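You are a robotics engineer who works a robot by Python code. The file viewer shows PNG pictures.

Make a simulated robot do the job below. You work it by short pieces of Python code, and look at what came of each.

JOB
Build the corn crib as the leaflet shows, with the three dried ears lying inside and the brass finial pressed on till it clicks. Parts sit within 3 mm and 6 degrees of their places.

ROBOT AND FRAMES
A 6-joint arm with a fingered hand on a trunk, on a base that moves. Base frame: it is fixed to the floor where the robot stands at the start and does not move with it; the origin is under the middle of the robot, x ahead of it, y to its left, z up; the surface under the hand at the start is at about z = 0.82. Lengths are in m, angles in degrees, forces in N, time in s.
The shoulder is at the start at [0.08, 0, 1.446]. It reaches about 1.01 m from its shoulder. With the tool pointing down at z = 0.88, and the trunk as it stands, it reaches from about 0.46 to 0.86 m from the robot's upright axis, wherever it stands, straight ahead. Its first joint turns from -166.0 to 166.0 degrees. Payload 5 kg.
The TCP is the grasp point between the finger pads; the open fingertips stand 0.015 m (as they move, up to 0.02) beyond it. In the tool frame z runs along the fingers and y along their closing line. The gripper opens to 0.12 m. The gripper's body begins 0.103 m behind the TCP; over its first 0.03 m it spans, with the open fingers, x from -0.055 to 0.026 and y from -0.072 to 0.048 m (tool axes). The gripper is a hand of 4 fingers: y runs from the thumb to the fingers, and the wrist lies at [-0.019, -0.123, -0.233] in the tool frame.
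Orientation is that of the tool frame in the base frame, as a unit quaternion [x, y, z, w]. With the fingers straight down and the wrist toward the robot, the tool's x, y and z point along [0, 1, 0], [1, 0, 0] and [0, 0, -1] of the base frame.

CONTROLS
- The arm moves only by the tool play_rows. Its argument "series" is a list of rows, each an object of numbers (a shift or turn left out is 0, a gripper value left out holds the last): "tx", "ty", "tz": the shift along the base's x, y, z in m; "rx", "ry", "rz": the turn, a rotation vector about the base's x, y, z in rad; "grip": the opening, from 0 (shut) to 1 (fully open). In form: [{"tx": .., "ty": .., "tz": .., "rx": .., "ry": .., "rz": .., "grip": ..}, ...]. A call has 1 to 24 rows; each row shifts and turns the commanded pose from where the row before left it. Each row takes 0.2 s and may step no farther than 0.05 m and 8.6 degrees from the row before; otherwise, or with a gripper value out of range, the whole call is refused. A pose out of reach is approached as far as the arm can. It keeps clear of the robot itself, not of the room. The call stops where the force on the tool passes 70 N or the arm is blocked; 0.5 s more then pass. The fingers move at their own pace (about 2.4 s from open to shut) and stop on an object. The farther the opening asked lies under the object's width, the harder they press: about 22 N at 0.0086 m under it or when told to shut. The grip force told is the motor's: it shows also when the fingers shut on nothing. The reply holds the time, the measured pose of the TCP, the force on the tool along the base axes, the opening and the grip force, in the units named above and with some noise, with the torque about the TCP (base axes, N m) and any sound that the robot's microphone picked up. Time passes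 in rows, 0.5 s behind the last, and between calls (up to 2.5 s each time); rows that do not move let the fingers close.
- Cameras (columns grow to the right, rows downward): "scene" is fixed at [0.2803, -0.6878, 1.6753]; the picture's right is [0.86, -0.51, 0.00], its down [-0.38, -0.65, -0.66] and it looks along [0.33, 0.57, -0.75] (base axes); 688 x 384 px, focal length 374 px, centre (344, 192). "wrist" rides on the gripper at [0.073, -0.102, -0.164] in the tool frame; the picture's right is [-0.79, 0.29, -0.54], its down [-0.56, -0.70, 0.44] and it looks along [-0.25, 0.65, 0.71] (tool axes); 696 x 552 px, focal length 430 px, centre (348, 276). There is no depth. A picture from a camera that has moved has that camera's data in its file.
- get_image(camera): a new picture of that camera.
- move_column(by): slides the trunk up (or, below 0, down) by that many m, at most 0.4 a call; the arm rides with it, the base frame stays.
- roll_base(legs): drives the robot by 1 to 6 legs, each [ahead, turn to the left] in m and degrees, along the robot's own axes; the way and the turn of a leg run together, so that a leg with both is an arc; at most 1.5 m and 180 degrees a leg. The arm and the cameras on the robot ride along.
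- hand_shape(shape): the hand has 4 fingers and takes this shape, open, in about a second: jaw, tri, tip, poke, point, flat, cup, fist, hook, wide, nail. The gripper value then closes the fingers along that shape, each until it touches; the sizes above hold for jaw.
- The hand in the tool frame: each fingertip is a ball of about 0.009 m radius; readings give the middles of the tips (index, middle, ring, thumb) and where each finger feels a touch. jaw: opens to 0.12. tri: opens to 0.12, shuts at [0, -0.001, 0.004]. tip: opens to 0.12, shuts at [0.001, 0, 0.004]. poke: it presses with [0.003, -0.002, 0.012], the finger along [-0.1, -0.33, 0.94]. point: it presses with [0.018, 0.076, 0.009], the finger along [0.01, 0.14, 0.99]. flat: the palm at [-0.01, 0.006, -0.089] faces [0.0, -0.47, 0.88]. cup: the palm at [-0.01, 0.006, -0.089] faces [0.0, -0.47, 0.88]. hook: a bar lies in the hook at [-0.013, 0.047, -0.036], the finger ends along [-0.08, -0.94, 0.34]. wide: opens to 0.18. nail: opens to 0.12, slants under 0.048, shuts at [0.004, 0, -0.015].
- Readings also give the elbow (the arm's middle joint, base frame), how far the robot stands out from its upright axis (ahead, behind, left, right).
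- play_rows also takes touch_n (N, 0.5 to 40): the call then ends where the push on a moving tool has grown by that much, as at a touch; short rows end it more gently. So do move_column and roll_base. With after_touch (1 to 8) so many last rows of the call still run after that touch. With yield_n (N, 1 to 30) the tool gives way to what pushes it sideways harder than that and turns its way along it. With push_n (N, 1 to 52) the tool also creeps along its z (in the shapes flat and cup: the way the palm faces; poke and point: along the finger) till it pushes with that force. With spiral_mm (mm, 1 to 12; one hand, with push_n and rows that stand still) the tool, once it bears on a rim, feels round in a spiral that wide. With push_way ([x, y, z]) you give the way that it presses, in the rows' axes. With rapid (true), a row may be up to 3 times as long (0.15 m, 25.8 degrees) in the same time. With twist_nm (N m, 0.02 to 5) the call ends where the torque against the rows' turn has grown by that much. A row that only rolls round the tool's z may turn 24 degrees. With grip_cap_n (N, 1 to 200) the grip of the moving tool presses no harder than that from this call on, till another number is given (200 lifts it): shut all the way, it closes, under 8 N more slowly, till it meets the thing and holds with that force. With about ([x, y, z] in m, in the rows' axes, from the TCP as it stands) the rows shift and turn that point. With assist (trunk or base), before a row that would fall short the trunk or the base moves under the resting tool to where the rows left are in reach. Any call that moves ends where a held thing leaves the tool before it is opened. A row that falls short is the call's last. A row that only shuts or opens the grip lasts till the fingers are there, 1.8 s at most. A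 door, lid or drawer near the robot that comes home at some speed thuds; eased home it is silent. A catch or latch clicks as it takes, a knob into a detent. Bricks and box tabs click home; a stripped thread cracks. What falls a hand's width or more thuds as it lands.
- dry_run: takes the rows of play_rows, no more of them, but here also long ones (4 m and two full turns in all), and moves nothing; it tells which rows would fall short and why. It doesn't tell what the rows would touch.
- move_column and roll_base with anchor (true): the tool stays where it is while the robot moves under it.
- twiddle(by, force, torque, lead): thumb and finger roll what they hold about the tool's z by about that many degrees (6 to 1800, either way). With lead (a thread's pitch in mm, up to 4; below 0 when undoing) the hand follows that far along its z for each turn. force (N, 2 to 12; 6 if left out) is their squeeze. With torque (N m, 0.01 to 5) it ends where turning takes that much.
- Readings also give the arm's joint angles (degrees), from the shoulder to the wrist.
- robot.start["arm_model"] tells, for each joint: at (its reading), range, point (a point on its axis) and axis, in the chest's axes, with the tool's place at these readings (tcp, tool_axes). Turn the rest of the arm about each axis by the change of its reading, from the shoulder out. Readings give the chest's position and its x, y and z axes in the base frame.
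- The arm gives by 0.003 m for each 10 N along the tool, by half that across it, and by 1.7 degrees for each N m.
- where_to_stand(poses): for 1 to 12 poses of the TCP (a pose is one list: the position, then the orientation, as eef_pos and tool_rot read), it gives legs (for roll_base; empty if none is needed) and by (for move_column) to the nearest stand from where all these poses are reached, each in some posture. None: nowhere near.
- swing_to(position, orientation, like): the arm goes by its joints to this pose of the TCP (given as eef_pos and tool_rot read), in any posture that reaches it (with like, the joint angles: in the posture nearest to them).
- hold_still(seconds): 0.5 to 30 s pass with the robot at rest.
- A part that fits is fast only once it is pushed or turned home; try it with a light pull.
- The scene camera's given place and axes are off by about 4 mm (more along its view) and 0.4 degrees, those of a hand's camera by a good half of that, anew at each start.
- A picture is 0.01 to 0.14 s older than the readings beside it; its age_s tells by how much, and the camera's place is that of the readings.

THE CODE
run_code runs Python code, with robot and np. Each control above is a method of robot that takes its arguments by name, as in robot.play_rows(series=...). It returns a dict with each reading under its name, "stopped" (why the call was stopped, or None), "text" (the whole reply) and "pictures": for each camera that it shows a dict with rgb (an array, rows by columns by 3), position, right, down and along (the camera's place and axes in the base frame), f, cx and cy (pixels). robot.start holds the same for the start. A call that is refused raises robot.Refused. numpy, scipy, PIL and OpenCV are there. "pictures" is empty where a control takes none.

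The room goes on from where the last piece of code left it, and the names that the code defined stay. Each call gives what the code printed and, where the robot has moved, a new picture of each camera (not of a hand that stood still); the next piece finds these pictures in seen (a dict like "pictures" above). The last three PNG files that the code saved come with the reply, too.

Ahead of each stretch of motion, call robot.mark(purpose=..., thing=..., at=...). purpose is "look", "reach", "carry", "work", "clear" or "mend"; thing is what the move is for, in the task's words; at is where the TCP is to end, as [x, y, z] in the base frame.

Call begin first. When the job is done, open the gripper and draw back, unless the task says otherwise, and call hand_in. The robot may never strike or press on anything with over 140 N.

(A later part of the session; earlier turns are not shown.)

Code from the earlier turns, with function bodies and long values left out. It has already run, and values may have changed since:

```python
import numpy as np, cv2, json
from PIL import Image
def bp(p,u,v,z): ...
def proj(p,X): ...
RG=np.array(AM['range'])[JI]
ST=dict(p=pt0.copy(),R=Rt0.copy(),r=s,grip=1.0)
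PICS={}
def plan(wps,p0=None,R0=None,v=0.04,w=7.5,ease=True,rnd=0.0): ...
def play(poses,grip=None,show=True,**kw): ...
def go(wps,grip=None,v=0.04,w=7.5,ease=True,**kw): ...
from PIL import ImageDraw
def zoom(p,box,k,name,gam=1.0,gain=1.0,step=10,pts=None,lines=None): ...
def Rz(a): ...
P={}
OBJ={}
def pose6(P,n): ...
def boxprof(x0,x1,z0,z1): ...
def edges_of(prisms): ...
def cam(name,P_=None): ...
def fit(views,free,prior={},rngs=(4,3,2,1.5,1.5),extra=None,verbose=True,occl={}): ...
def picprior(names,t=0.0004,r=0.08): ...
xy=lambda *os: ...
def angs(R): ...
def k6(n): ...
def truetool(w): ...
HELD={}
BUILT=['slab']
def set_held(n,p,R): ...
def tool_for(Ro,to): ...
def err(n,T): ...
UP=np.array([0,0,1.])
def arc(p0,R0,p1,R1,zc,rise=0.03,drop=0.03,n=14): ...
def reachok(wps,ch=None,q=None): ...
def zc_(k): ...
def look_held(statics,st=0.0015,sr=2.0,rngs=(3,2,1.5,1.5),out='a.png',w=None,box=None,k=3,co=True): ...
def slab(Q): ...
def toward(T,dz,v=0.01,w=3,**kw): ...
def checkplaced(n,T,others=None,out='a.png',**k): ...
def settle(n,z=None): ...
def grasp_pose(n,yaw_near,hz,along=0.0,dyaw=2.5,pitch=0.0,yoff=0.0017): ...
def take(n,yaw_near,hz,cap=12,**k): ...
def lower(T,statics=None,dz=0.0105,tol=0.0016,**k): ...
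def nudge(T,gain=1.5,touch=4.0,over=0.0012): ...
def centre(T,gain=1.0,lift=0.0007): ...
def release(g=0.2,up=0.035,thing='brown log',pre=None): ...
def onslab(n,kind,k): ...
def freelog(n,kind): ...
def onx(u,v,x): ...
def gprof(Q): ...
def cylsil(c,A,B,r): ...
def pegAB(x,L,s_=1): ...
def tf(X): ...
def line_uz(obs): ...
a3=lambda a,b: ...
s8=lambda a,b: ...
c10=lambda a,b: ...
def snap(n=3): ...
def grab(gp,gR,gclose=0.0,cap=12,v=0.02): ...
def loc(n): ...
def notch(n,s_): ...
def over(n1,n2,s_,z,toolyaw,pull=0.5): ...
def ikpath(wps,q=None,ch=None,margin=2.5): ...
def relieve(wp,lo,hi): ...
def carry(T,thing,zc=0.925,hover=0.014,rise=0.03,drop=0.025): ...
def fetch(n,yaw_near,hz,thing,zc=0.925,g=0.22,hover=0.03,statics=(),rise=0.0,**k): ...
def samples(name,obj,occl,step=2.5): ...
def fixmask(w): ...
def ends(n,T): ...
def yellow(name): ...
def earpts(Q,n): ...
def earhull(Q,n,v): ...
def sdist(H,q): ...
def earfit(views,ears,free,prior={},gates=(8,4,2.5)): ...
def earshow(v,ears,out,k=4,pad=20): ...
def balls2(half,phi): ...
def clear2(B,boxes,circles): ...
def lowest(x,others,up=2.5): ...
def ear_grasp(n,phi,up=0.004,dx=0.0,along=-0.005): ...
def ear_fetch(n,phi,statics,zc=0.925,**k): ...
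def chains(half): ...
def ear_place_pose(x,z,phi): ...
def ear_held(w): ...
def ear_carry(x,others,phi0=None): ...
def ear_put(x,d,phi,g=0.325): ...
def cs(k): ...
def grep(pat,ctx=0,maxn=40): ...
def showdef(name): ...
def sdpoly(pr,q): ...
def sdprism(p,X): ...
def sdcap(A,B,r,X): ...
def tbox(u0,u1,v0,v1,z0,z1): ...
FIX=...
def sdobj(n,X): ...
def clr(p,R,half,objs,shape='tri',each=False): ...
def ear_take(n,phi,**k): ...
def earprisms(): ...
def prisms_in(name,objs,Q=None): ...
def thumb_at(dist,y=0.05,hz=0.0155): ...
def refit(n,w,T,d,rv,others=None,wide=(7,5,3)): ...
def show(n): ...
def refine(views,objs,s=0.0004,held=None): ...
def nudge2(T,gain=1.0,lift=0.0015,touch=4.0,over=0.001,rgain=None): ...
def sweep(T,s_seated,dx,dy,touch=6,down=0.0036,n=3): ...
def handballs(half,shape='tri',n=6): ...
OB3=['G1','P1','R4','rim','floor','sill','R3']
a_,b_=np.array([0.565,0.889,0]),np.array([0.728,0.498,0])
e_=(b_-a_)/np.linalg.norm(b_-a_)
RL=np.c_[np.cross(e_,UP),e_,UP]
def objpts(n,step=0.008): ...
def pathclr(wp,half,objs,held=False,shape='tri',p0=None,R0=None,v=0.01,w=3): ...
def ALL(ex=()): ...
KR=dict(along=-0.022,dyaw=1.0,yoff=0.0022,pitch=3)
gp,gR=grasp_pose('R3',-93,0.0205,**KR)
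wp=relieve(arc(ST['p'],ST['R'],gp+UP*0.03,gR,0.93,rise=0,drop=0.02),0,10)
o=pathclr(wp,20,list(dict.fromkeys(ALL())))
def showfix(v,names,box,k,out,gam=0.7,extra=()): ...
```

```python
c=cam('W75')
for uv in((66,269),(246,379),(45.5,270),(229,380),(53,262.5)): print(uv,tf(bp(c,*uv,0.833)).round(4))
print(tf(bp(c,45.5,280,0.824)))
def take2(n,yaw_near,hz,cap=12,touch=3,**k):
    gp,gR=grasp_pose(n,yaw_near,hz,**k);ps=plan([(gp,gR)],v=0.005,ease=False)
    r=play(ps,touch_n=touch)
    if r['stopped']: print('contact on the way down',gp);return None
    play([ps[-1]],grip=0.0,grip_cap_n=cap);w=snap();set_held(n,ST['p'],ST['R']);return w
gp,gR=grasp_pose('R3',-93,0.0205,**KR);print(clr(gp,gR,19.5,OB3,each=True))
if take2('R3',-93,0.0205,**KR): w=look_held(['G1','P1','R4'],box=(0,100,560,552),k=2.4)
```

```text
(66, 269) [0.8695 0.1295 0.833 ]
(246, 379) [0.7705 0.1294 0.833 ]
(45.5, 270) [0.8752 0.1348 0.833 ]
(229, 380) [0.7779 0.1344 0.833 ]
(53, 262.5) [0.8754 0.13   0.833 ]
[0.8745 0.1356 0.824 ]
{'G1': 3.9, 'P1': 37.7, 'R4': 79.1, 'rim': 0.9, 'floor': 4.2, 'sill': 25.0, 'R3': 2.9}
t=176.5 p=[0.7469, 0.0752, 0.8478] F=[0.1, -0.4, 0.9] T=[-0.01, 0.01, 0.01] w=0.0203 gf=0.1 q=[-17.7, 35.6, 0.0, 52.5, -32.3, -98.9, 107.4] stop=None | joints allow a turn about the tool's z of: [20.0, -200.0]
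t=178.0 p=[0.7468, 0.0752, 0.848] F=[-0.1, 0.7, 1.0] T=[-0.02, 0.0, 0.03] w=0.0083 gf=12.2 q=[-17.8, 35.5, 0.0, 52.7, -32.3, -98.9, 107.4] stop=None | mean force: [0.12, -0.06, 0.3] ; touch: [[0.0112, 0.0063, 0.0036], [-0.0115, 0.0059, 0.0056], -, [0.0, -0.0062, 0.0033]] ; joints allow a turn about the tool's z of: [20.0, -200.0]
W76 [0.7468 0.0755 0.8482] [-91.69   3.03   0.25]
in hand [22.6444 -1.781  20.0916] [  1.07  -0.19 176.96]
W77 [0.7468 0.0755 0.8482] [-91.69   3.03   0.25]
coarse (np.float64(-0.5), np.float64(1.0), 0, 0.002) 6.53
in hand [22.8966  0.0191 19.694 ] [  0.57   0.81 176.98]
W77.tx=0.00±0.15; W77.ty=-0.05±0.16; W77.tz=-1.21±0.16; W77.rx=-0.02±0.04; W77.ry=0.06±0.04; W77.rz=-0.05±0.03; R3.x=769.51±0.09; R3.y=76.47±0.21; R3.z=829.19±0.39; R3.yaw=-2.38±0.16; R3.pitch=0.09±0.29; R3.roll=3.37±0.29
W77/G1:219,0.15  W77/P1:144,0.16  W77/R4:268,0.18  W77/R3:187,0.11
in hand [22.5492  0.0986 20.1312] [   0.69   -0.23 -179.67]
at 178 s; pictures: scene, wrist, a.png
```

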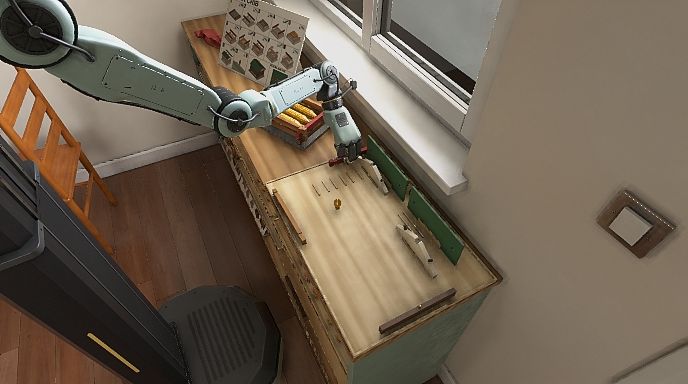

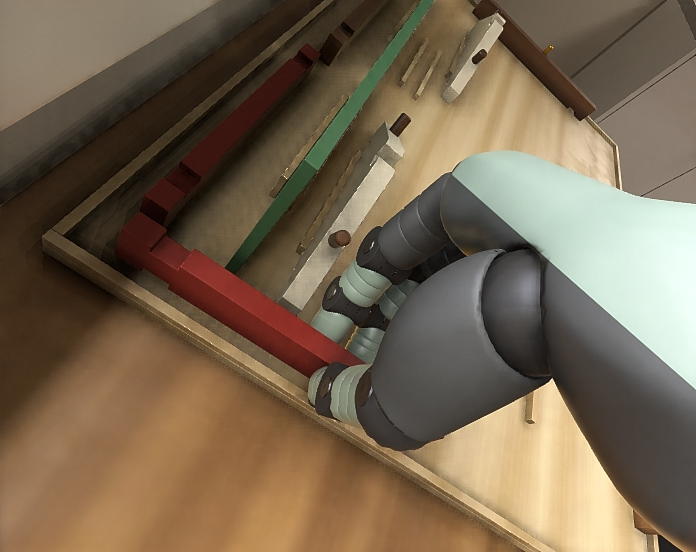

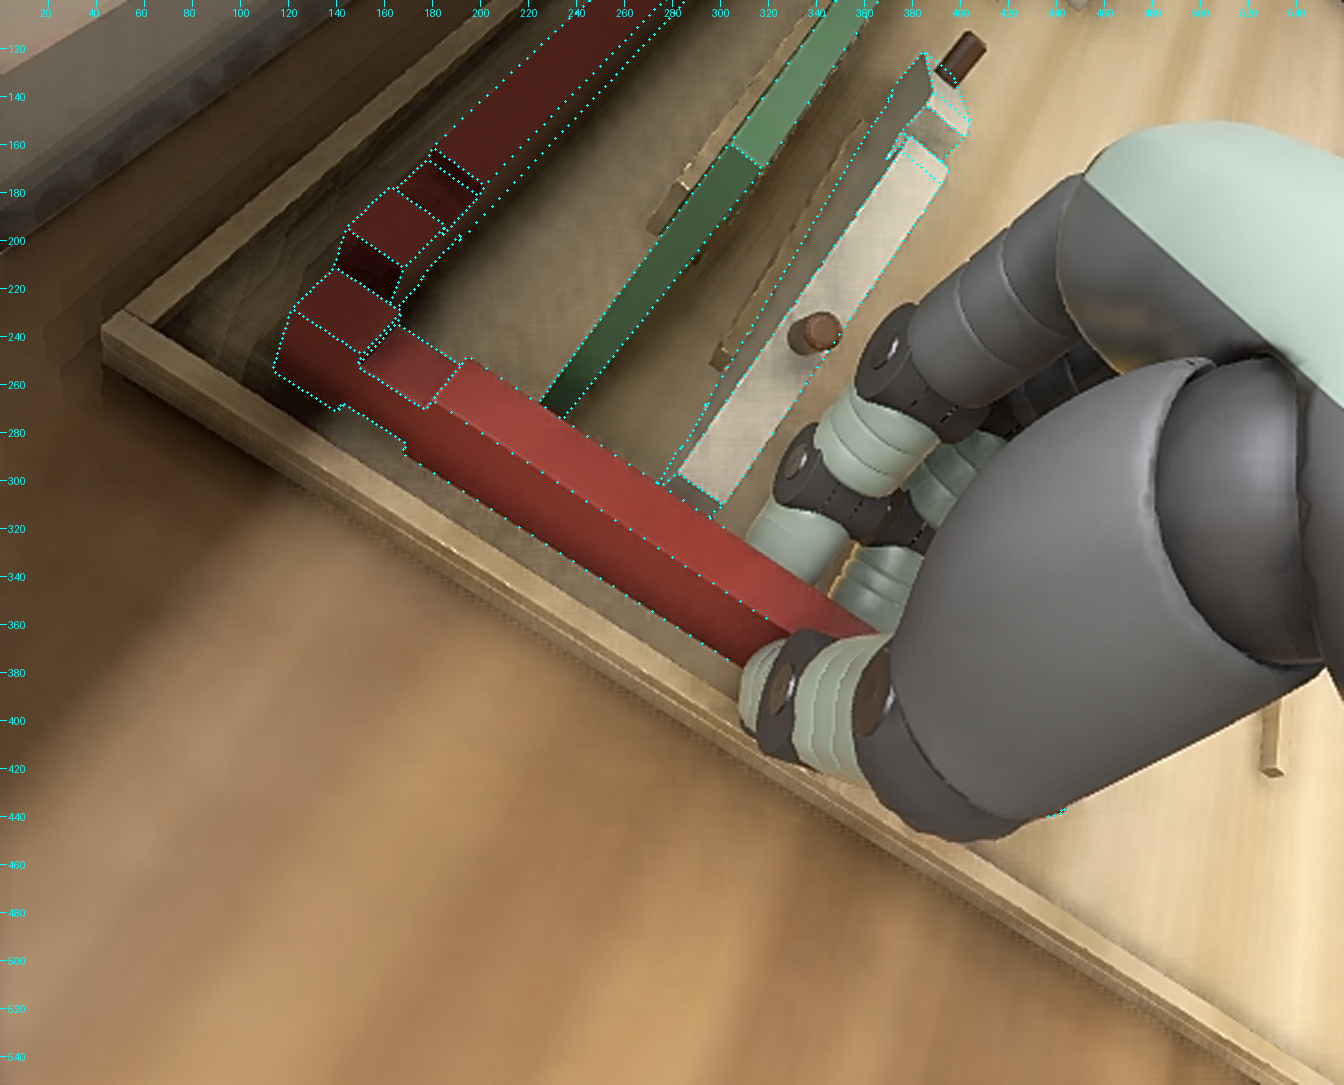

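```python
FIX['rim'][0]=tbox(0.466,0.875,0.1295,0.1346,0.8,0.8330)
T=over('B2','B3',+1,zc_(3),-63,pull=0.0)
tp,tR=tool_for(*T);print(tp,angs(tR),clr(tp,tR,20,['B2','B3','R1','E1','E2','leaflet'],each=True))
pa=ST['p']+UP*0.012
wp0=arc(pa+np.array([-0.004,0.006,0.012]),ST['R'],tp+UP*0.014,tR,0.934,rise=0.008,drop=0.006)
wp=[(pa,ST['R'])]+wp0
wp=relieve(wp,2,12)
o=pathclr(wp,14,list(dict.fromkeys(ALL(['R3']))),held=True);reachok(wp+[(tp,tR)])
```

```text
notches [-68.4762  84.9083] [68.1314 84.8194] -> [-0.1724 84.8638] -0.04
[0.6281 0.3971 0.909 ] [-65.12  -0.33   0.22] {'B2': 19.6, 'B3': 64.0, 'R1': 14.0, 'E1': 43.4, 'E2': 22.6, 'leaflet': 95.7}
lean 5 315
hand {'R1': (24.3, 1.0), 'B2': (22.6, 0.53), 'G1': (7.1, 0.0), 'floor': (14.9, 0.0), 'table': (19.2, 0.0), 'rim': (10.5, 0.0)}
held {'R1': (19.7, 1.0), 'B3': (6.2, 1.0), 'B2': (6.2, 1.0), 'R4': (8.8, 0.0), 'G1': (10.6, 0.0), 'P1': (10.4, 0.0), 'floor': (10.3, 0.0), 'table': (14.7, 0.0), 'rim': (9.1, 0.0), 'sill': (20.4, 0.2)}
ik err 0.0 qmin [ -51.   31.   48.  -36. -112.  101.] qmax [ -18.   43.   76.  -32. -101.  111.] end [ -51.   43.   48.  -35. -106.  111.]
at 178 s; pictures: none, as the robot has not moved
```

```python
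robot.mark(purpose='carry',thing='red log',at=tp.tolist());go(wp)
w=look_held(BUILT);err('R3',T);ends('R3',T)
```

```text
t=180.9 p=[0.6278, 0.3956, 0.9218] F=[0.0, -0.6, 0.4] T=[-0.02, -0.01, 0.02] w=0.0075 gf=11.6 q=[-51.0, 41.9, 0.0, 52.0, -35.4, -108.4, 109.0] stop=None | touch: [[0.011, 0.0064, 0.005], [-0.0105, 0.0064, 0.0047], -, [0.0005, -0.0066, 0.0028]] ; joints allow a turn about the tool's z of: [20.0, -210.0]
W78 [0.628  0.3963 0.9222] [-65.04  -0.53   0.38]
coarse (np.float64(1.0), np.float64(-2.0), 0.001, 0) 9.54
in hand [22.9849  0.4824 20.9087] [   1.69   -2.23 -179.69]
W78.tx=-1.54±0.27; W78.ty=0.03±0.18; W78.tz=0.82±0.10; W78.rx=-0.03±0.04; W78.ry=0.24±0.05; W78.rz=0.02±0.03; R3.x=649.49±0.20; R3.y=405.46±0.21; R3.z=900.32±0.48; R3.yaw=23.68±0.19; R3.pitch=0.62±0.32; R3.roll=0.26±0.26
W78/slab:227,0.23  W78/B4:108,0.68  W78/B5:48,0.58  W78/R1:121,0.23  W78/R2:120,0.09  W78/B3:226,0.32  W78/B2:48,0.31  W78/R3:187,0.09
in hand [22.9806  0.2026 20.9826] [   1.14   -0.85 -179.1 ]
R3 off target (slab axes) mm [ 0.34 -1.26 11.32] deg [ 0.26  0.62 -0.51]
ends [ 0.3 -1.9 10.6] [ 0.3 -0.7 12.1]
at 181 s; pictures: scene, wrist, a.png
```

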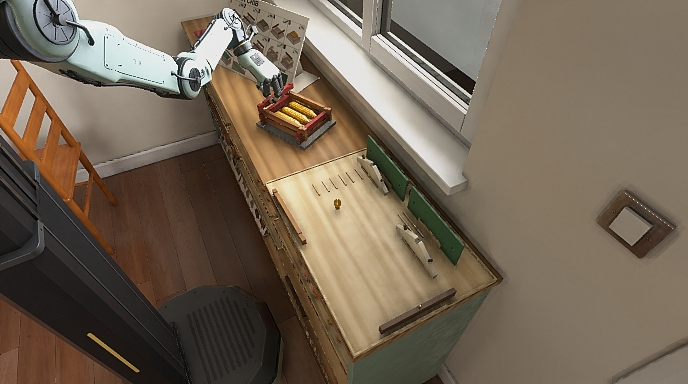

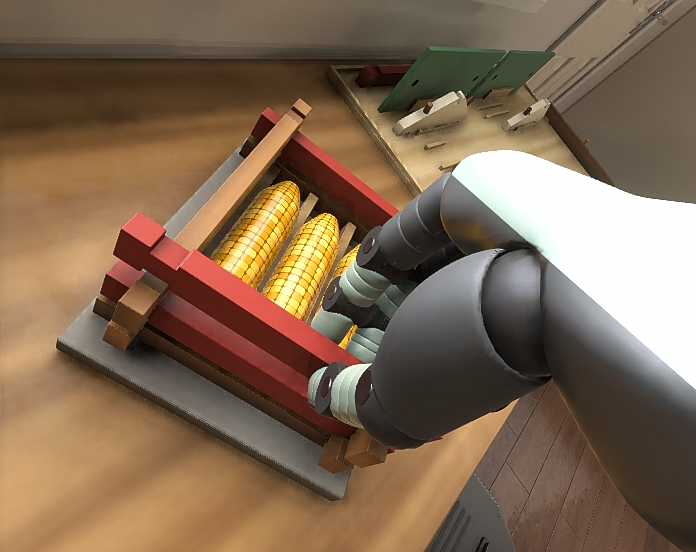

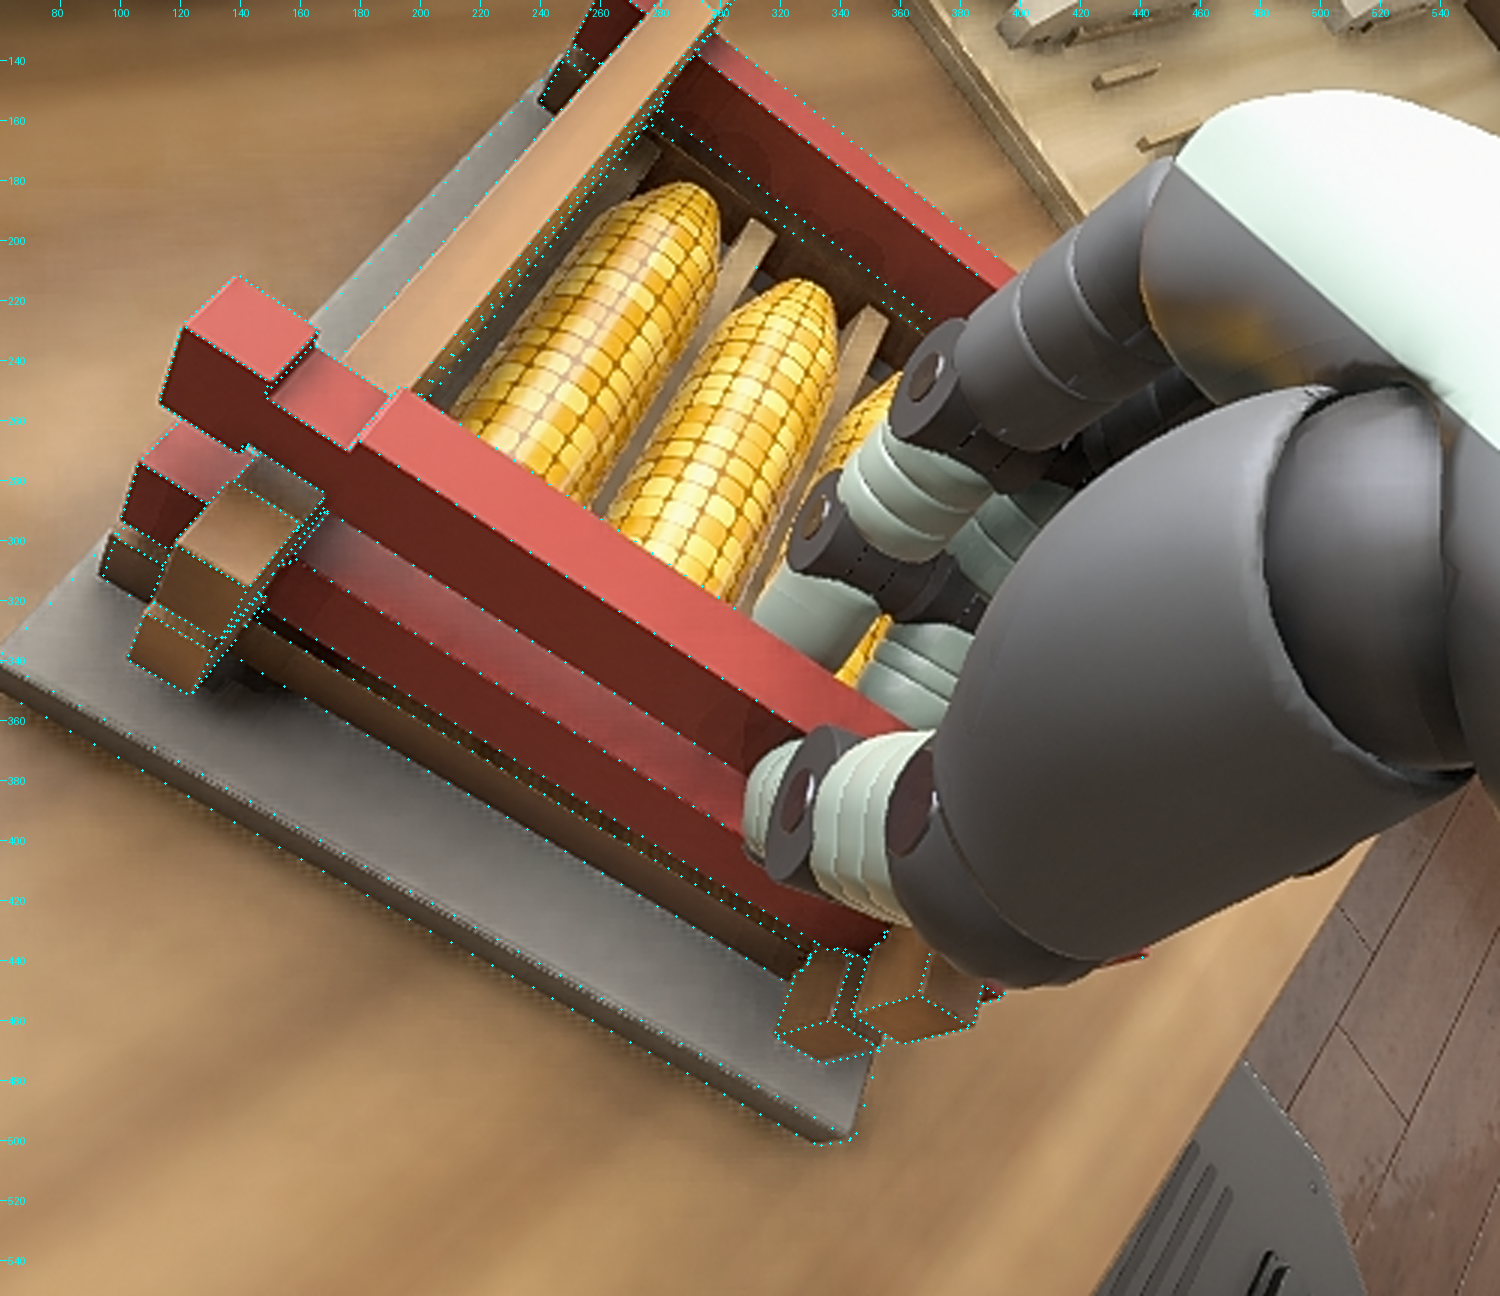

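```python
B0=list(BUILT)
refine({'W74':B0,'W78':B0},['B2','B3','B4','B5'],held={'W78':['R3']})
T=over('B2','B3',+1,zc_(3),-63,pull=0.0)
w=look_held(BUILT,w='W78',co=False,out=None);ends('R3',T)
w=lower(T,dz=0.0095);ends('R3',T)
```

```text
B2 [-68.52  84.9   37.22] [-68.29 -85.14  37.22]
B3 [67.94 84.59 37.22] [ 67.75 -85.45  37.22]
B4 [68.26 84.56 10.19] [ 68.37 -85.48  10.19]
B5 [-68.17  85.09  10.19] [-68.18 -84.95  10.19]
notches [-68.5217  84.8992] [67.9411 84.5886] -> [-0.2903 84.7439] -0.13
W78.tx=-1.42±0.25; W78.ty=0.14±0.17; W78.tz=0.93±0.10; W78.rx=-0.02±0.03; W78.ry=0.23±0.05; W78.rz=0.04±0.03; R3.x=649.54±0.31; R3.y=405.19±0.33; R3.z=899.88±0.72; R3.yaw=23.82±0.25; R3.pitch=0.35±0.41; R3.roll=0.29±0.27
W78/slab:230,0.25  W78/B4:84,0.24  W78/B5:48,0.32  W78/R1:122,0.21  W78/R2:124,0.08  W78/B3:228,0.21  W78/B2:48,0.32  W78/R3:185,0.09
in hand [23.0472  0.4143 21.3535] [   0.99   -0.6  -179.06]
ends [ 0.4 -1.7 10.5] [ 0.4 -1.1 11.3]
t=181.7 p=[0.6284, 0.3975, 0.9204] F=[0.0, 0.7, -0.3] T=[-0.03, 0.02, 0.0] w=0.0075 gf=11.8 q=[-51.2, 41.7, 0.0, 52.1, -35.8, -108.0, 108.9] stop=None | touch: [[0.0114, 0.0058, 0.0053], [-0.0112, 0.0064, 0.0055], -, [0.0001, -0.0058, 0.0024]] ; joints allow a turn about the tool's z of: [20.0, -220.0]
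W79 [0.6282 0.3974 0.9208] [-64.41  -0.91   0.61]
coarse (np.float64(0.0), np.float64(0.0), 0, 0) 9.91
in hand [23.0472  0.4143 21.3535] [   0.99   -0.6  -179.06]
W79.tx=-0.74±0.25; W79.ty=-0.09±0.18; W79.tz=0.52±0.10; W79.rx=-0.16±0.03; W79.ry=0.23±0.05; W79.rz=0.05±0.03; R3.x=649.11±0.31; R3.y=406.52±0.32; R3.z=899.22±0.72; R3.yaw=24.40±0.25; R3.pitch=0.12±0.41; R3.roll=0.02±0.27
W79/slab:229,0.24  W79/B4:89,0.29  W79/B5:50,0.34  W79/R1:112,0.21  W79/R2:121,0.10  W79/B3:222,0.22  W79/B2:48,0.54  W79/R3:185,0.09
in hand [23.0292  0.4012 21.3181] [   0.97   -0.57 -179.06]
R3 off target (slab axes) mm [ 0.54 -0.01 10.22] deg [0.02 0.12 0.31]
t=183.3 p=[0.6279, 0.3969, 0.9142] F=[-0.8, 0.2, 0.5] T=[0.03, 0.0, 0.01] w=0.0075 gf=11.6 q=[-51.3, 42.1, 0.0, 50.3, -35.4, -107.2, 110.2] stop=stopped in row 5: the force on the tool changed by as much as was asked; the commanded pose now lies on the row's line, as far along as the tool got | touch: [[0.0107, 0.0064, 0.0041], [-0.0114, 0.0067, 0.0049], -, [0.0007, -0.0063, 0.003]] ; joints allow a turn about the tool's z of: [20.0, -210.0] ; stopped in row 5: the force on the tool changed by as much as was asked; the commanded pose now lies on the row's line, as far along as the tool got
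W80 [0.6273 0.3974 0.9144] [-65.01  -0.92   0.6 ]
coarse (np.float64(0.0), np.float64(-1.0), 0, 0) 8.83
in hand [22.7322  0.4012 21.7175] [   0.97   -1.57 -179.07]
W80.tx=-1.07±0.24; W80.ty=-0.43±0.18; W80.tz=0.13±0.10; W80.rx=-0.17±0.03; W80.ry=0.15±0.05; W80.rz=-0.04±0.03; R3.x=648.37±0.17; R3.y=407.09±0.19; R3.z=893.25±0.41; R3.yaw=23.83±0.18; R3.pitch=1.02±0.30; R3.roll=0.42±0.30
W80/slab:230,0.23  W80/B4:97,0.26  W80/B5:51,0.31  W80/R1:102,0.29  W80/R2:123,0.10  W80/B3:225,0.26  W80/B2:41,0.37  W80/R3:175,0.11
in hand [22.7161 -0.0067 20.9884] [   1.02   -1.46 -178.73]
R3 off target (slab axes) mm [0.1  0.81 4.25] deg [ 0.42  1.02 -0.27]
ends [0.1 0.5 3. ] [0.1 1.1 5.5]
at 183 s; pictures: scene, wrist, b.png, a.png
```

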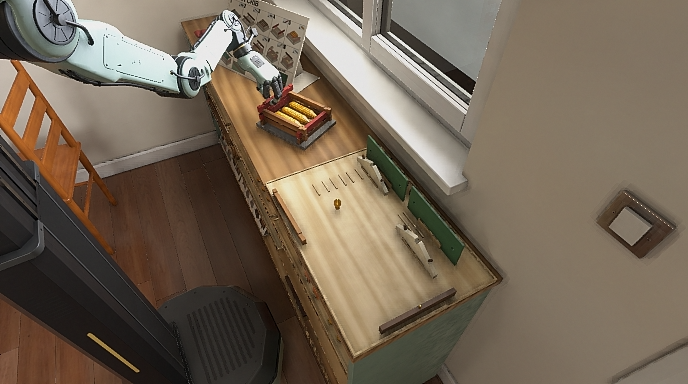

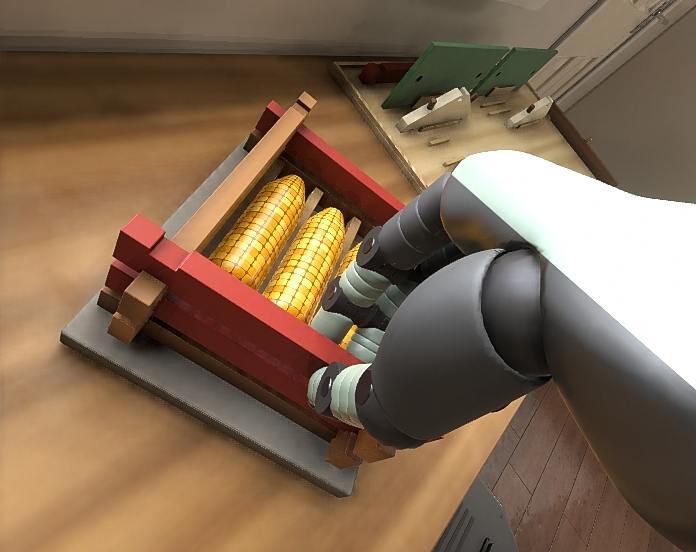

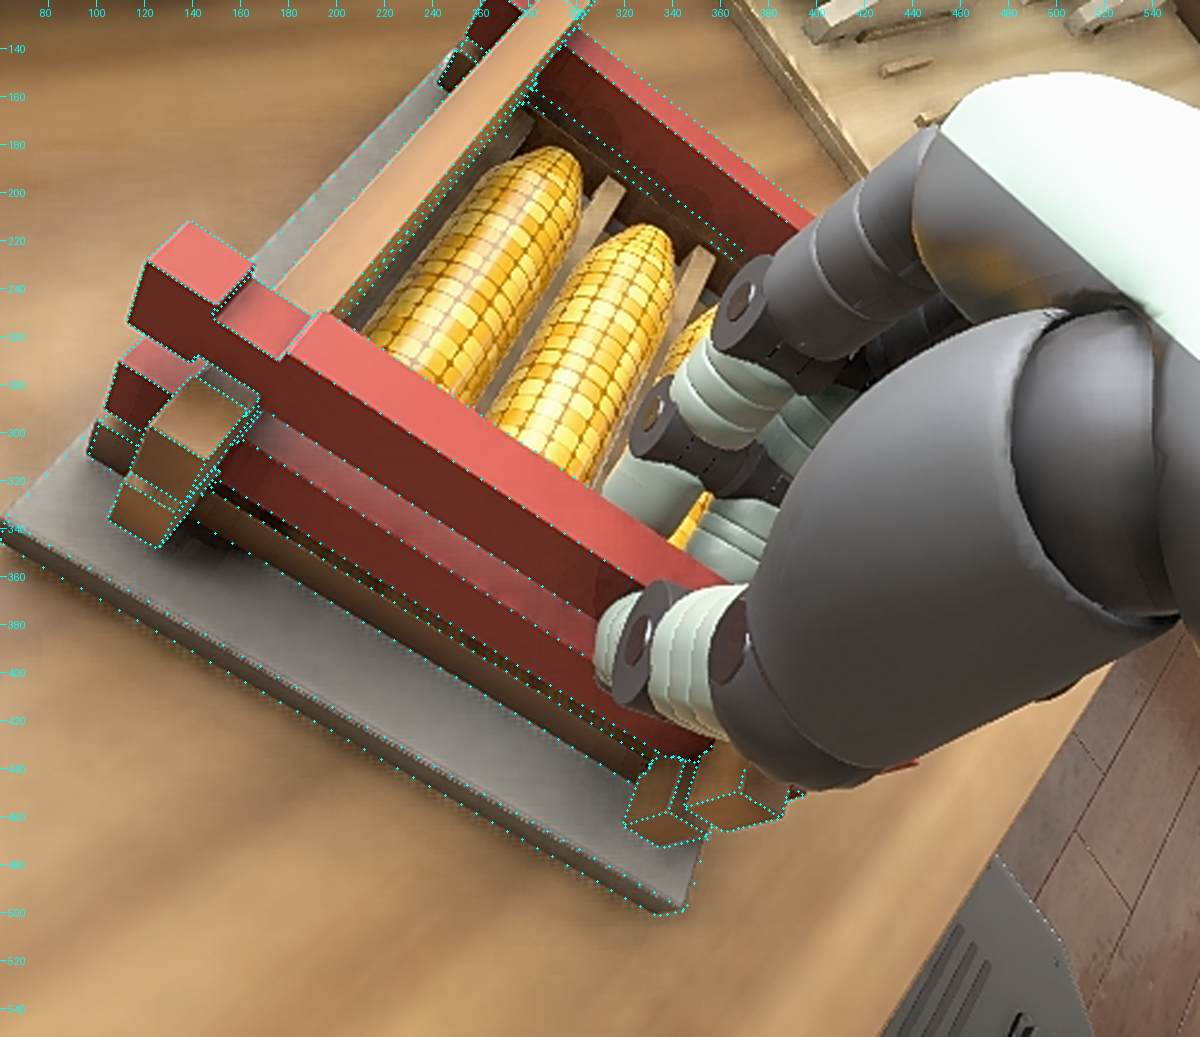

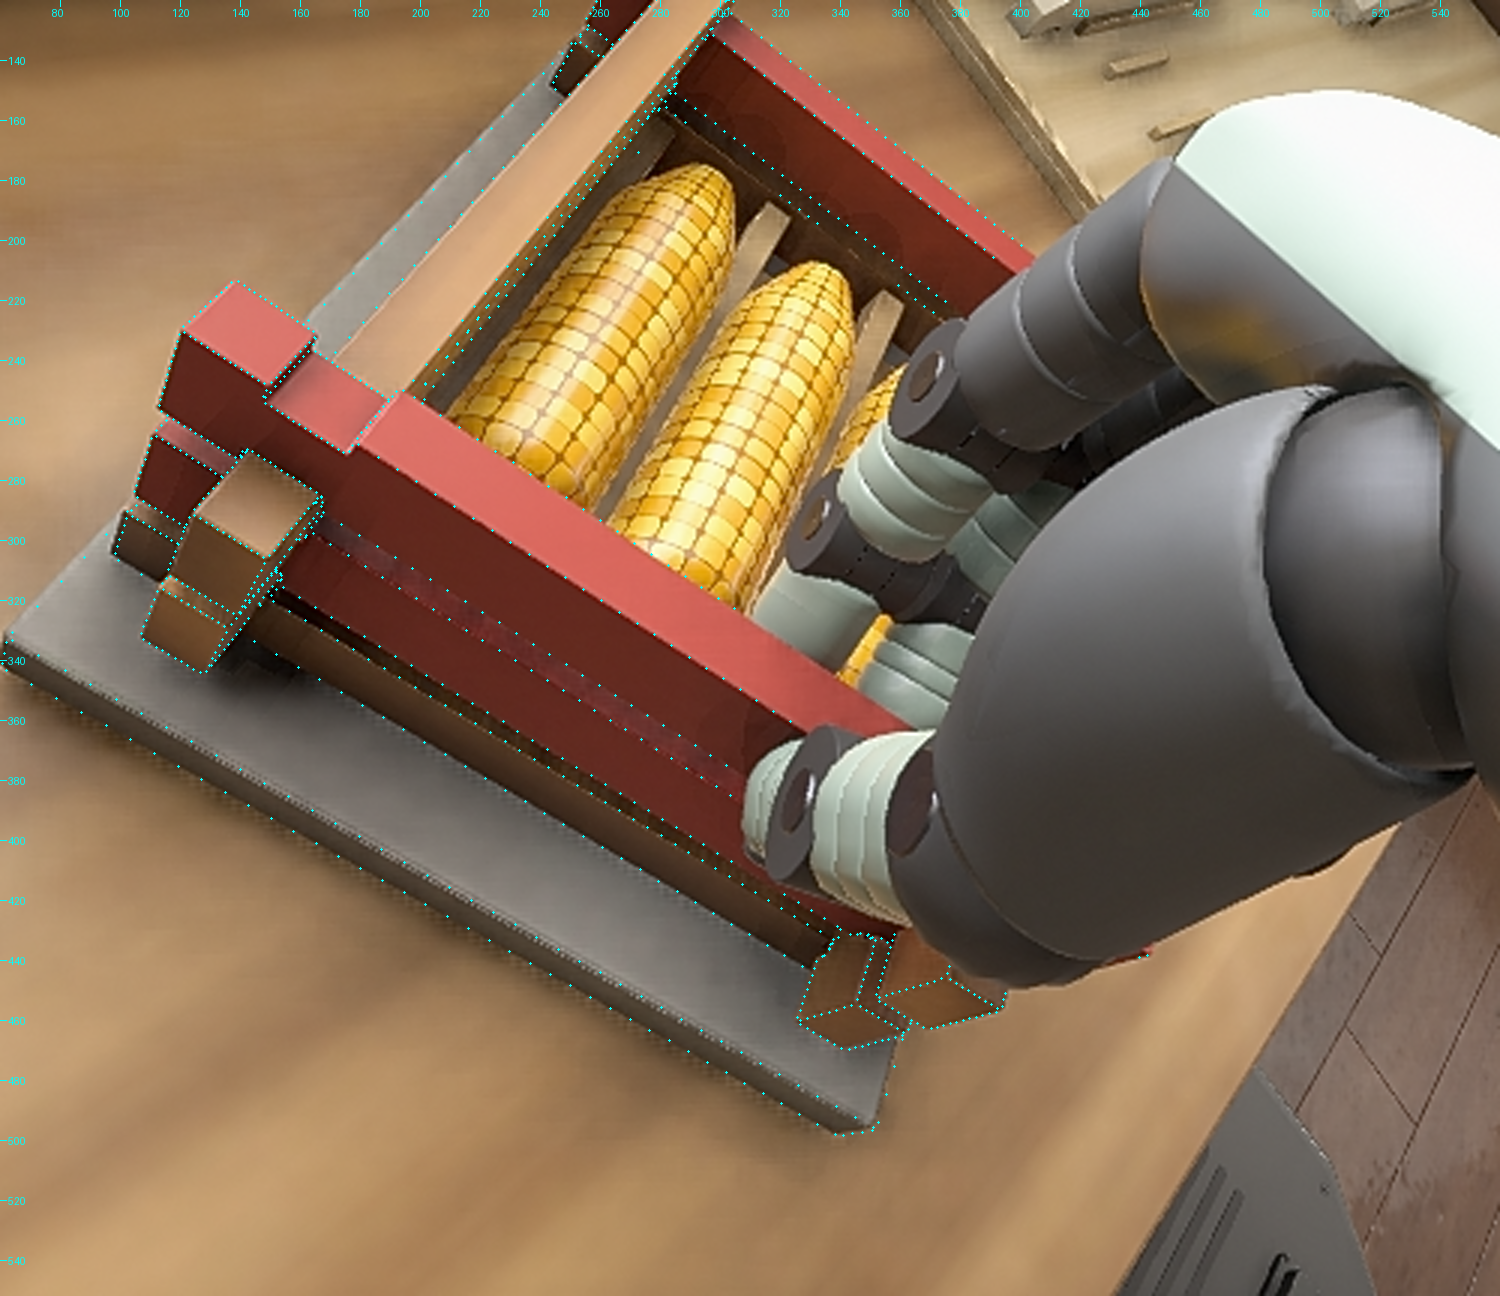

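```python
def fitat(n,w,T,z1,z2,others=None):
    c=P['cR'] if n[0] in 'RG' and n!='RG' else P['cB'];others=[b for b in BUILT if b!=n] if others is None else others
    P[n+'.z']=T[1][2]+(z1+z2)/2000;P[n+'.pitch']=np.degrees((z2-z1)/2000/c)
    fit({w:others+[n]},k6(w)+xy(n)+[n+'.roll'],{**picprior([w],0.0012,0.2),n+'.roll':(0,2.0)},rngs=(2,1.5,1.5));return ends(n,T)
for z1,z2 in((3.9,3.9),(3.0,3.9),(3.9,7.8)): e=fitat('R3',w,T,z1,z2)
e=fitat('R3',w,T,3.9,3.9);show('R3');show('B3');show('B2')
ims=[zoom(PICS[w],(125,255,185,315),10,None,step=10,gam=0.6),zoom(PICS[w],(410,415,470,475),10,None,step=10,gam=0.6),zoom(PICS['S'+w[1:]],(250,80,300,130),12,None,step=10,gam=0.8)]
I=Image.new('RGB',(1800,600))
for i,m in enumerate(ims): I.paste(m,(i*600,0))
I.save('a.png')
```

```text
W80.tx=-1.15±0.25; W80.ty=-0.52±0.18; W80.tz=0.10±0.10; W80.rx=-0.19±0.03; W80.ry=0.17±0.05; W80.rz=-0.05±0.03; R3.x=648.57±0.10; R3.y=406.87±0.12; R3.yaw=24.47±0.08; R3.roll=0.26±0.27
W80/slab:230,0.24  W80/B4:96,0.25  W80/B5:51,0.31  W80/R1:102,0.29  W80/R2:123,0.11  W80/B3:225,0.25  W80/B2:41,0.36  W80/R3:185,0.13
ends [0.2 1.  3.9] [0.2 0.1 3.9]
W80.tx=-1.27±0.25; W80.ty=-0.51±0.18; W80.tz=0.12±0.10; W80.rx=-0.19±0.03; W80.ry=0.19±0.05; W80.rz=-0.05±0.03; R3.x=648.73±0.10; R3.y=406.70±0.12; R3.yaw=24.24±0.08; R3.roll=0.41±0.29
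W80/slab:231,0.23  W80/B4:97,0.23  W80/B5:51,0.31  W80/R1:102,0.29  W80/R2:123,0.11  W80/B3:225,0.26  W80/B2:41,0.38  W80/R3:176,0.10
ends [0.3 0.5 3. ] [0.3 0.1 3.9]
W80.tx=-1.22±0.25; W80.ty=-0.63±0.18; W80.tz=0.05±0.10; W80.rx=-0.21±0.03; W80.ry=0.19±0.05; W80.rz=-0.07±0.03; R3.x=647.80±0.09; R3.y=407.77±0.12; R3.yaw=23.51±0.08; R3.roll=0.25±0.28
W80/slab:231,0.24  W80/B4:96,0.22  W80/B5:51,0.29  W80/R1:103,0.27  W80/R2:123,0.12  W80/B3:227,0.24  W80/B2:40,0.30  W80/R3:187,0.14
ends [-0.2  1.   3.9] [-0.1  2.3  7.8]
W80.tx=-1.34±0.25; W80.ty=-0.51±0.18; W80.tz=0.11±0.10; W80.rx=-0.19±0.03; W80.ry=0.20±0.05; W80.rz=-0.06±0.03; R3.x=648.14±0.10; R3.y=406.73±0.13; R3.yaw=24.49±0.09; R3.roll=0.32±0.28
W80/slab:231,0.23  W80/B4:97,0.23  W80/B5:51,0.31  W80/R1:101,0.28  W80/R2:123,0.12  W80/B3:221,0.25  W80/B2:41,0.39  W80/R3:182,0.16
ends [-0.3  1.   3.9] [-0.3  0.1  3.9]
R3 [67.49 85.64 54.64] [-68.59  85.01  54.64]
B3 [67.94 84.59 37.22] [ 67.75 -85.45  37.22]
B2 [-68.52  84.9   37.22] [-68.29 -85.14  37.22]
at 183 s; pictures: a.png
```

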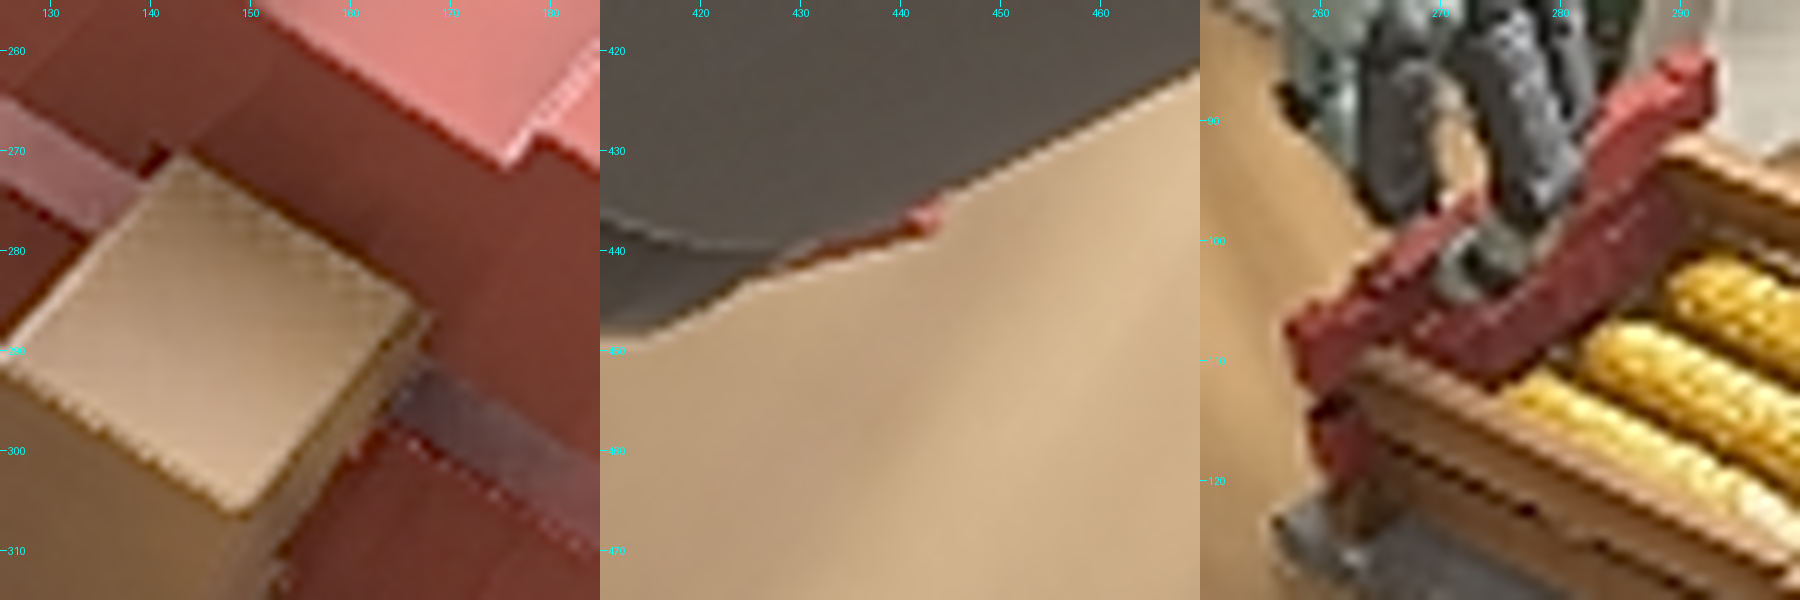

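```python
def slide(T,d1,d2,down=0.0045,touch=6,pre=0.0007):
    """held log on both rims: move its +x end by d1 and its -x end by d2 (slab axes, mm) under a light load, then down"""
    Ro,to=pose6(P,HELD['n']);n=HELD['n'];c=P['cR'] if n[0] in 'RG' and n!='RG' else P['cB'];Rs=pose6(P,'slab')[0]
    a,b=Rs@np.r_[d1,0]/1000,Rs@np.r_[d2,0]/1000;d=(a+b)/2;ang=np.degrees(np.cross(Ro[:,0],(a-b)/2)[2]/c);ps=[]
    k=int(np.ceil((down-pre)/0.0016))
    for f,z in[(0.5,pre*0.7),(1,pre),(1,pre)]+[(1,pre+(down-pre)*(i+1)/k) for i in range(k)]:
        M=Rz(ang*f);ps.append((to+M@(ST['p']-to)+d*f-UP*z,M@ST['R']))
    return play(ps,touch_n=touch)
ST['p'],ST['R']=truetool(w)
slide(T,(0,-1.1),(0,-0.7));w=look_held(BUILT,sr=3.0);err('R3',T);ends('R3',T)
```

```text
t=184.9 p=[0.6273, 0.3948, 0.911] F=[0.2, -0.6, 2.9] T=[0.0, -0.03, 0.0] w=0.008 gf=11.9 q=[-51.2, 41.8, 0.0, 50.3, -35.4, -106.8, 110.4] stop=None | touch: [[0.0119, 0.0058, 0.0055], [-0.0108, 0.0058, 0.0046], -, [0.0, -0.0067, 0.0031]] ; joints allow a turn about the tool's z of: [20.0, -210.0]
W81 [0.6273 0.3958 0.9113] [-64.95  -0.87   0.9 ]
coarse (np.float64(-1.0), np.float64(3.0), -0.001, 0) 8.64
in hand [22.5442 -0.4177 19.7769] [   0.02    1.54 -178.68]
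W81.tx=-1.75±0.25; W81.ty=-0.32±0.18; W81.tz=-0.37±0.10; W81.rx=-0.23±0.03; W81.ry=0.36±0.05; W81.rz=-0.06±0.03; R3.x=648.02±0.38; R3.y=406.06±0.39; R3.z=890.64±0.80; R3.yaw=24.86±0.31; R3.pitch=-2.27±0.49; R3.roll=1.34±0.33
W81/slab:225,0.23  W81/B4:102,0.37  W81/B5:51,0.40  W81/R1:98,0.30  W81/R2:114,0.08  W81/B3:233,0.31  W81/B2:38,0.27  W81/R3:180,0.15
in hand [22.7364 -0.1519 20.7739] [  -0.01    1.72 -177.8 ]
R3 off target (slab axes) mm [-0.64  0.02  1.64] deg [ 1.35 -2.27  0.79]
ends [-0.7  0.9  4.3] [-0.6 -0.9 -1.1]
at 185 s; pictures: scene, wrist, a.png
```

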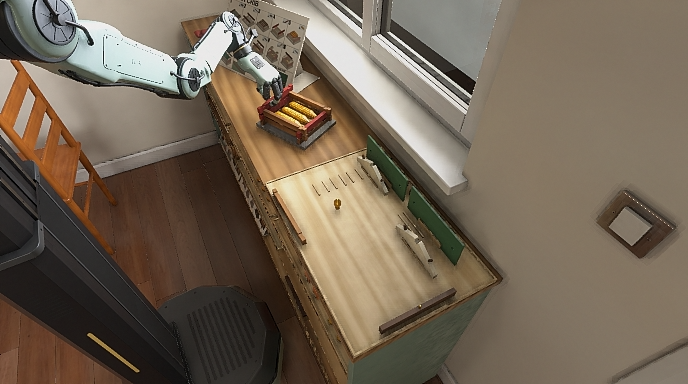

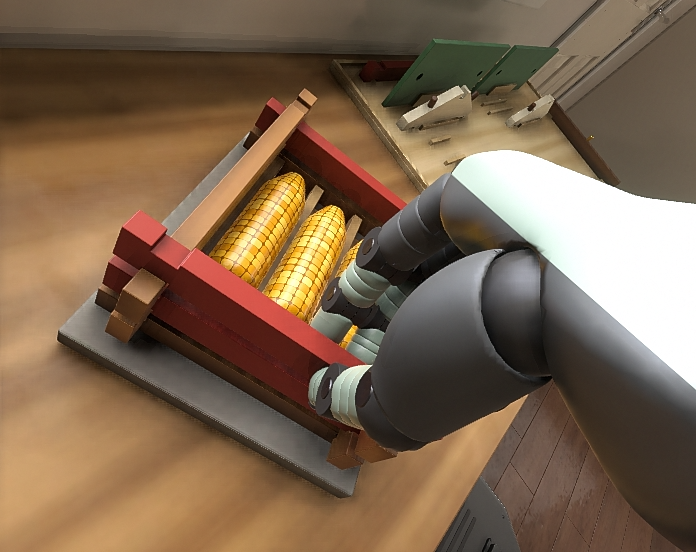

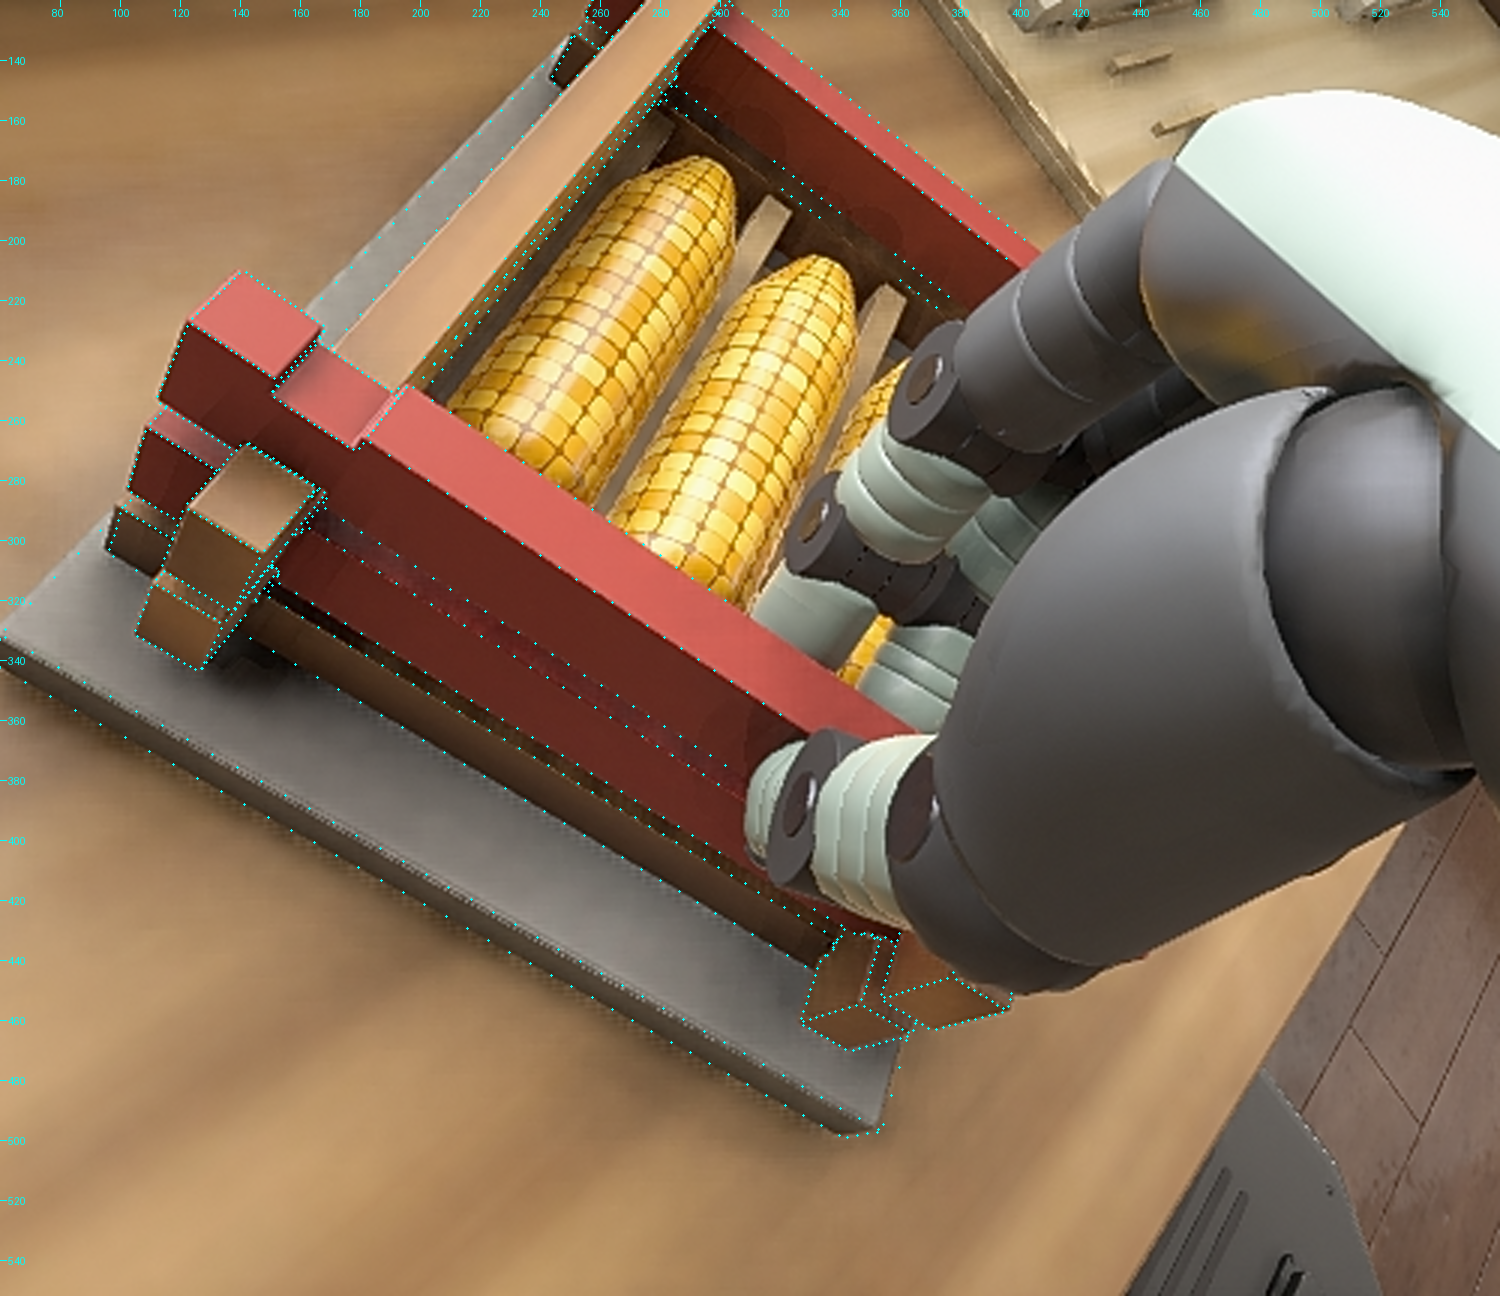

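```python
e=fitat('R3',w,T,3.9,0);show('R3');ST['p'],ST['R']=truetool(w);set_held('R3',ST['p'],ST['R'])
nf=notch('R3',1);bf=notch('B3',1);dx=(bf[0]-nf[0])*0.6;dy=(bf[1]-nf[1])-0.0006;print(dx,dy)
im0=zoom(PICS[w],(125,255,185,315),10,None,step=10,gam=0.6)
sweep(T,-1,dx,dy);w=look_held(BUILT,sr=3.0);err('R3',T);ends('R3',T)
I=Image.new('RGB',(1200,600));I.paste(im0,(0,0));I.paste(zoom(PICS[w],(125,255,185,315),10,None,step=10,gam=0.6),(600,0));I.save('b.png')
```

```text
W81.tx=-2.34±0.25; W81.ty=-0.61±0.18; W81.tz=-0.44±0.10; W81.rx=-0.29±0.03; W81.ry=0.49±0.05; W81.rz=-0.12±0.03; R3.x=648.00±0.10; R3.y=406.22±0.14; R3.yaw=24.51±0.09; R3.roll=1.24±0.31
W81/slab:230,0.24  W81/B4:100,0.31  W81/B5:51,0.37  W81/R1:97,0.30  W81/R2:114,0.15  W81/B3:234,0.28  W81/B2:38,0.30  W81/R3:185,0.18
ends [-0.6  0.7  3.9] [-0.6 -0.3  0. ]
R3 [67.12 85.26 54.64] [-68.9   84.57  50.74]
in hand [22.6973 -0.2894 20.4817] [   0.28    1.24 -177.88]
0.000492070748932688 -0.001266764052549909
t=186.4 p=[0.6281, 0.3952, 0.9115] F=[-0.2, 0.3, 5.5] T=[0.01, -0.03, -0.01] w=0.0081 gf=12.2 q=[-50.9, 43.5, 0.0, 47.1, -34.8, -106.7, 110.8] stop=None | touch: [[0.0108, 0.0044, 0.0037], [-0.0107, 0.0047, 0.0053], -, [-0.0016, -0.007, 0.0028]] ; joints allow a turn about the tool's z of: [10.0, -210.0]
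W82 [0.6284 0.3957 0.9118] [-65.56  -1.    -0.51]
coarse (np.float64(-0.5), np.float64(1.0), 0, 0) 8.87
in hand [22.9694 -0.4899 20.0831] [  -0.22    2.24 -177.88]
W82.tx=-1.09±0.23; W82.ty=0.60±0.16; W82.tz=0.30±0.10; W82.rx=-0.12±0.03; W82.ry=0.04±0.05; W82.rz=-0.02±0.03; R3.x=648.59±0.31; R3.y=406.41±0.35; R3.z=891.16±0.70; R3.yaw=24.33±0.26; R3.pitch=-1.28±0.40; R3.roll=1.09±0.31
W82/slab:233,0.23  W82/B4:87,0.25  W82/B5:52,0.40  W82/R1:98,0.30  W82/R2:115,0.09  W82/B3:230,0.24  W82/B2:40,0.30  W82/R3:189,0.14
in hand [22.9308 -0.8838 19.2756] [   0.06    1.87 -177.98]
R3 off target (slab axes) mm [0.02 0.1  2.16] deg [ 1.09 -1.28  0.26]
ends [0.  0.4 3.7] [ 0.  -0.2  0.6]
at 186 s; pictures: scene, wrist, a.png, b.png
```

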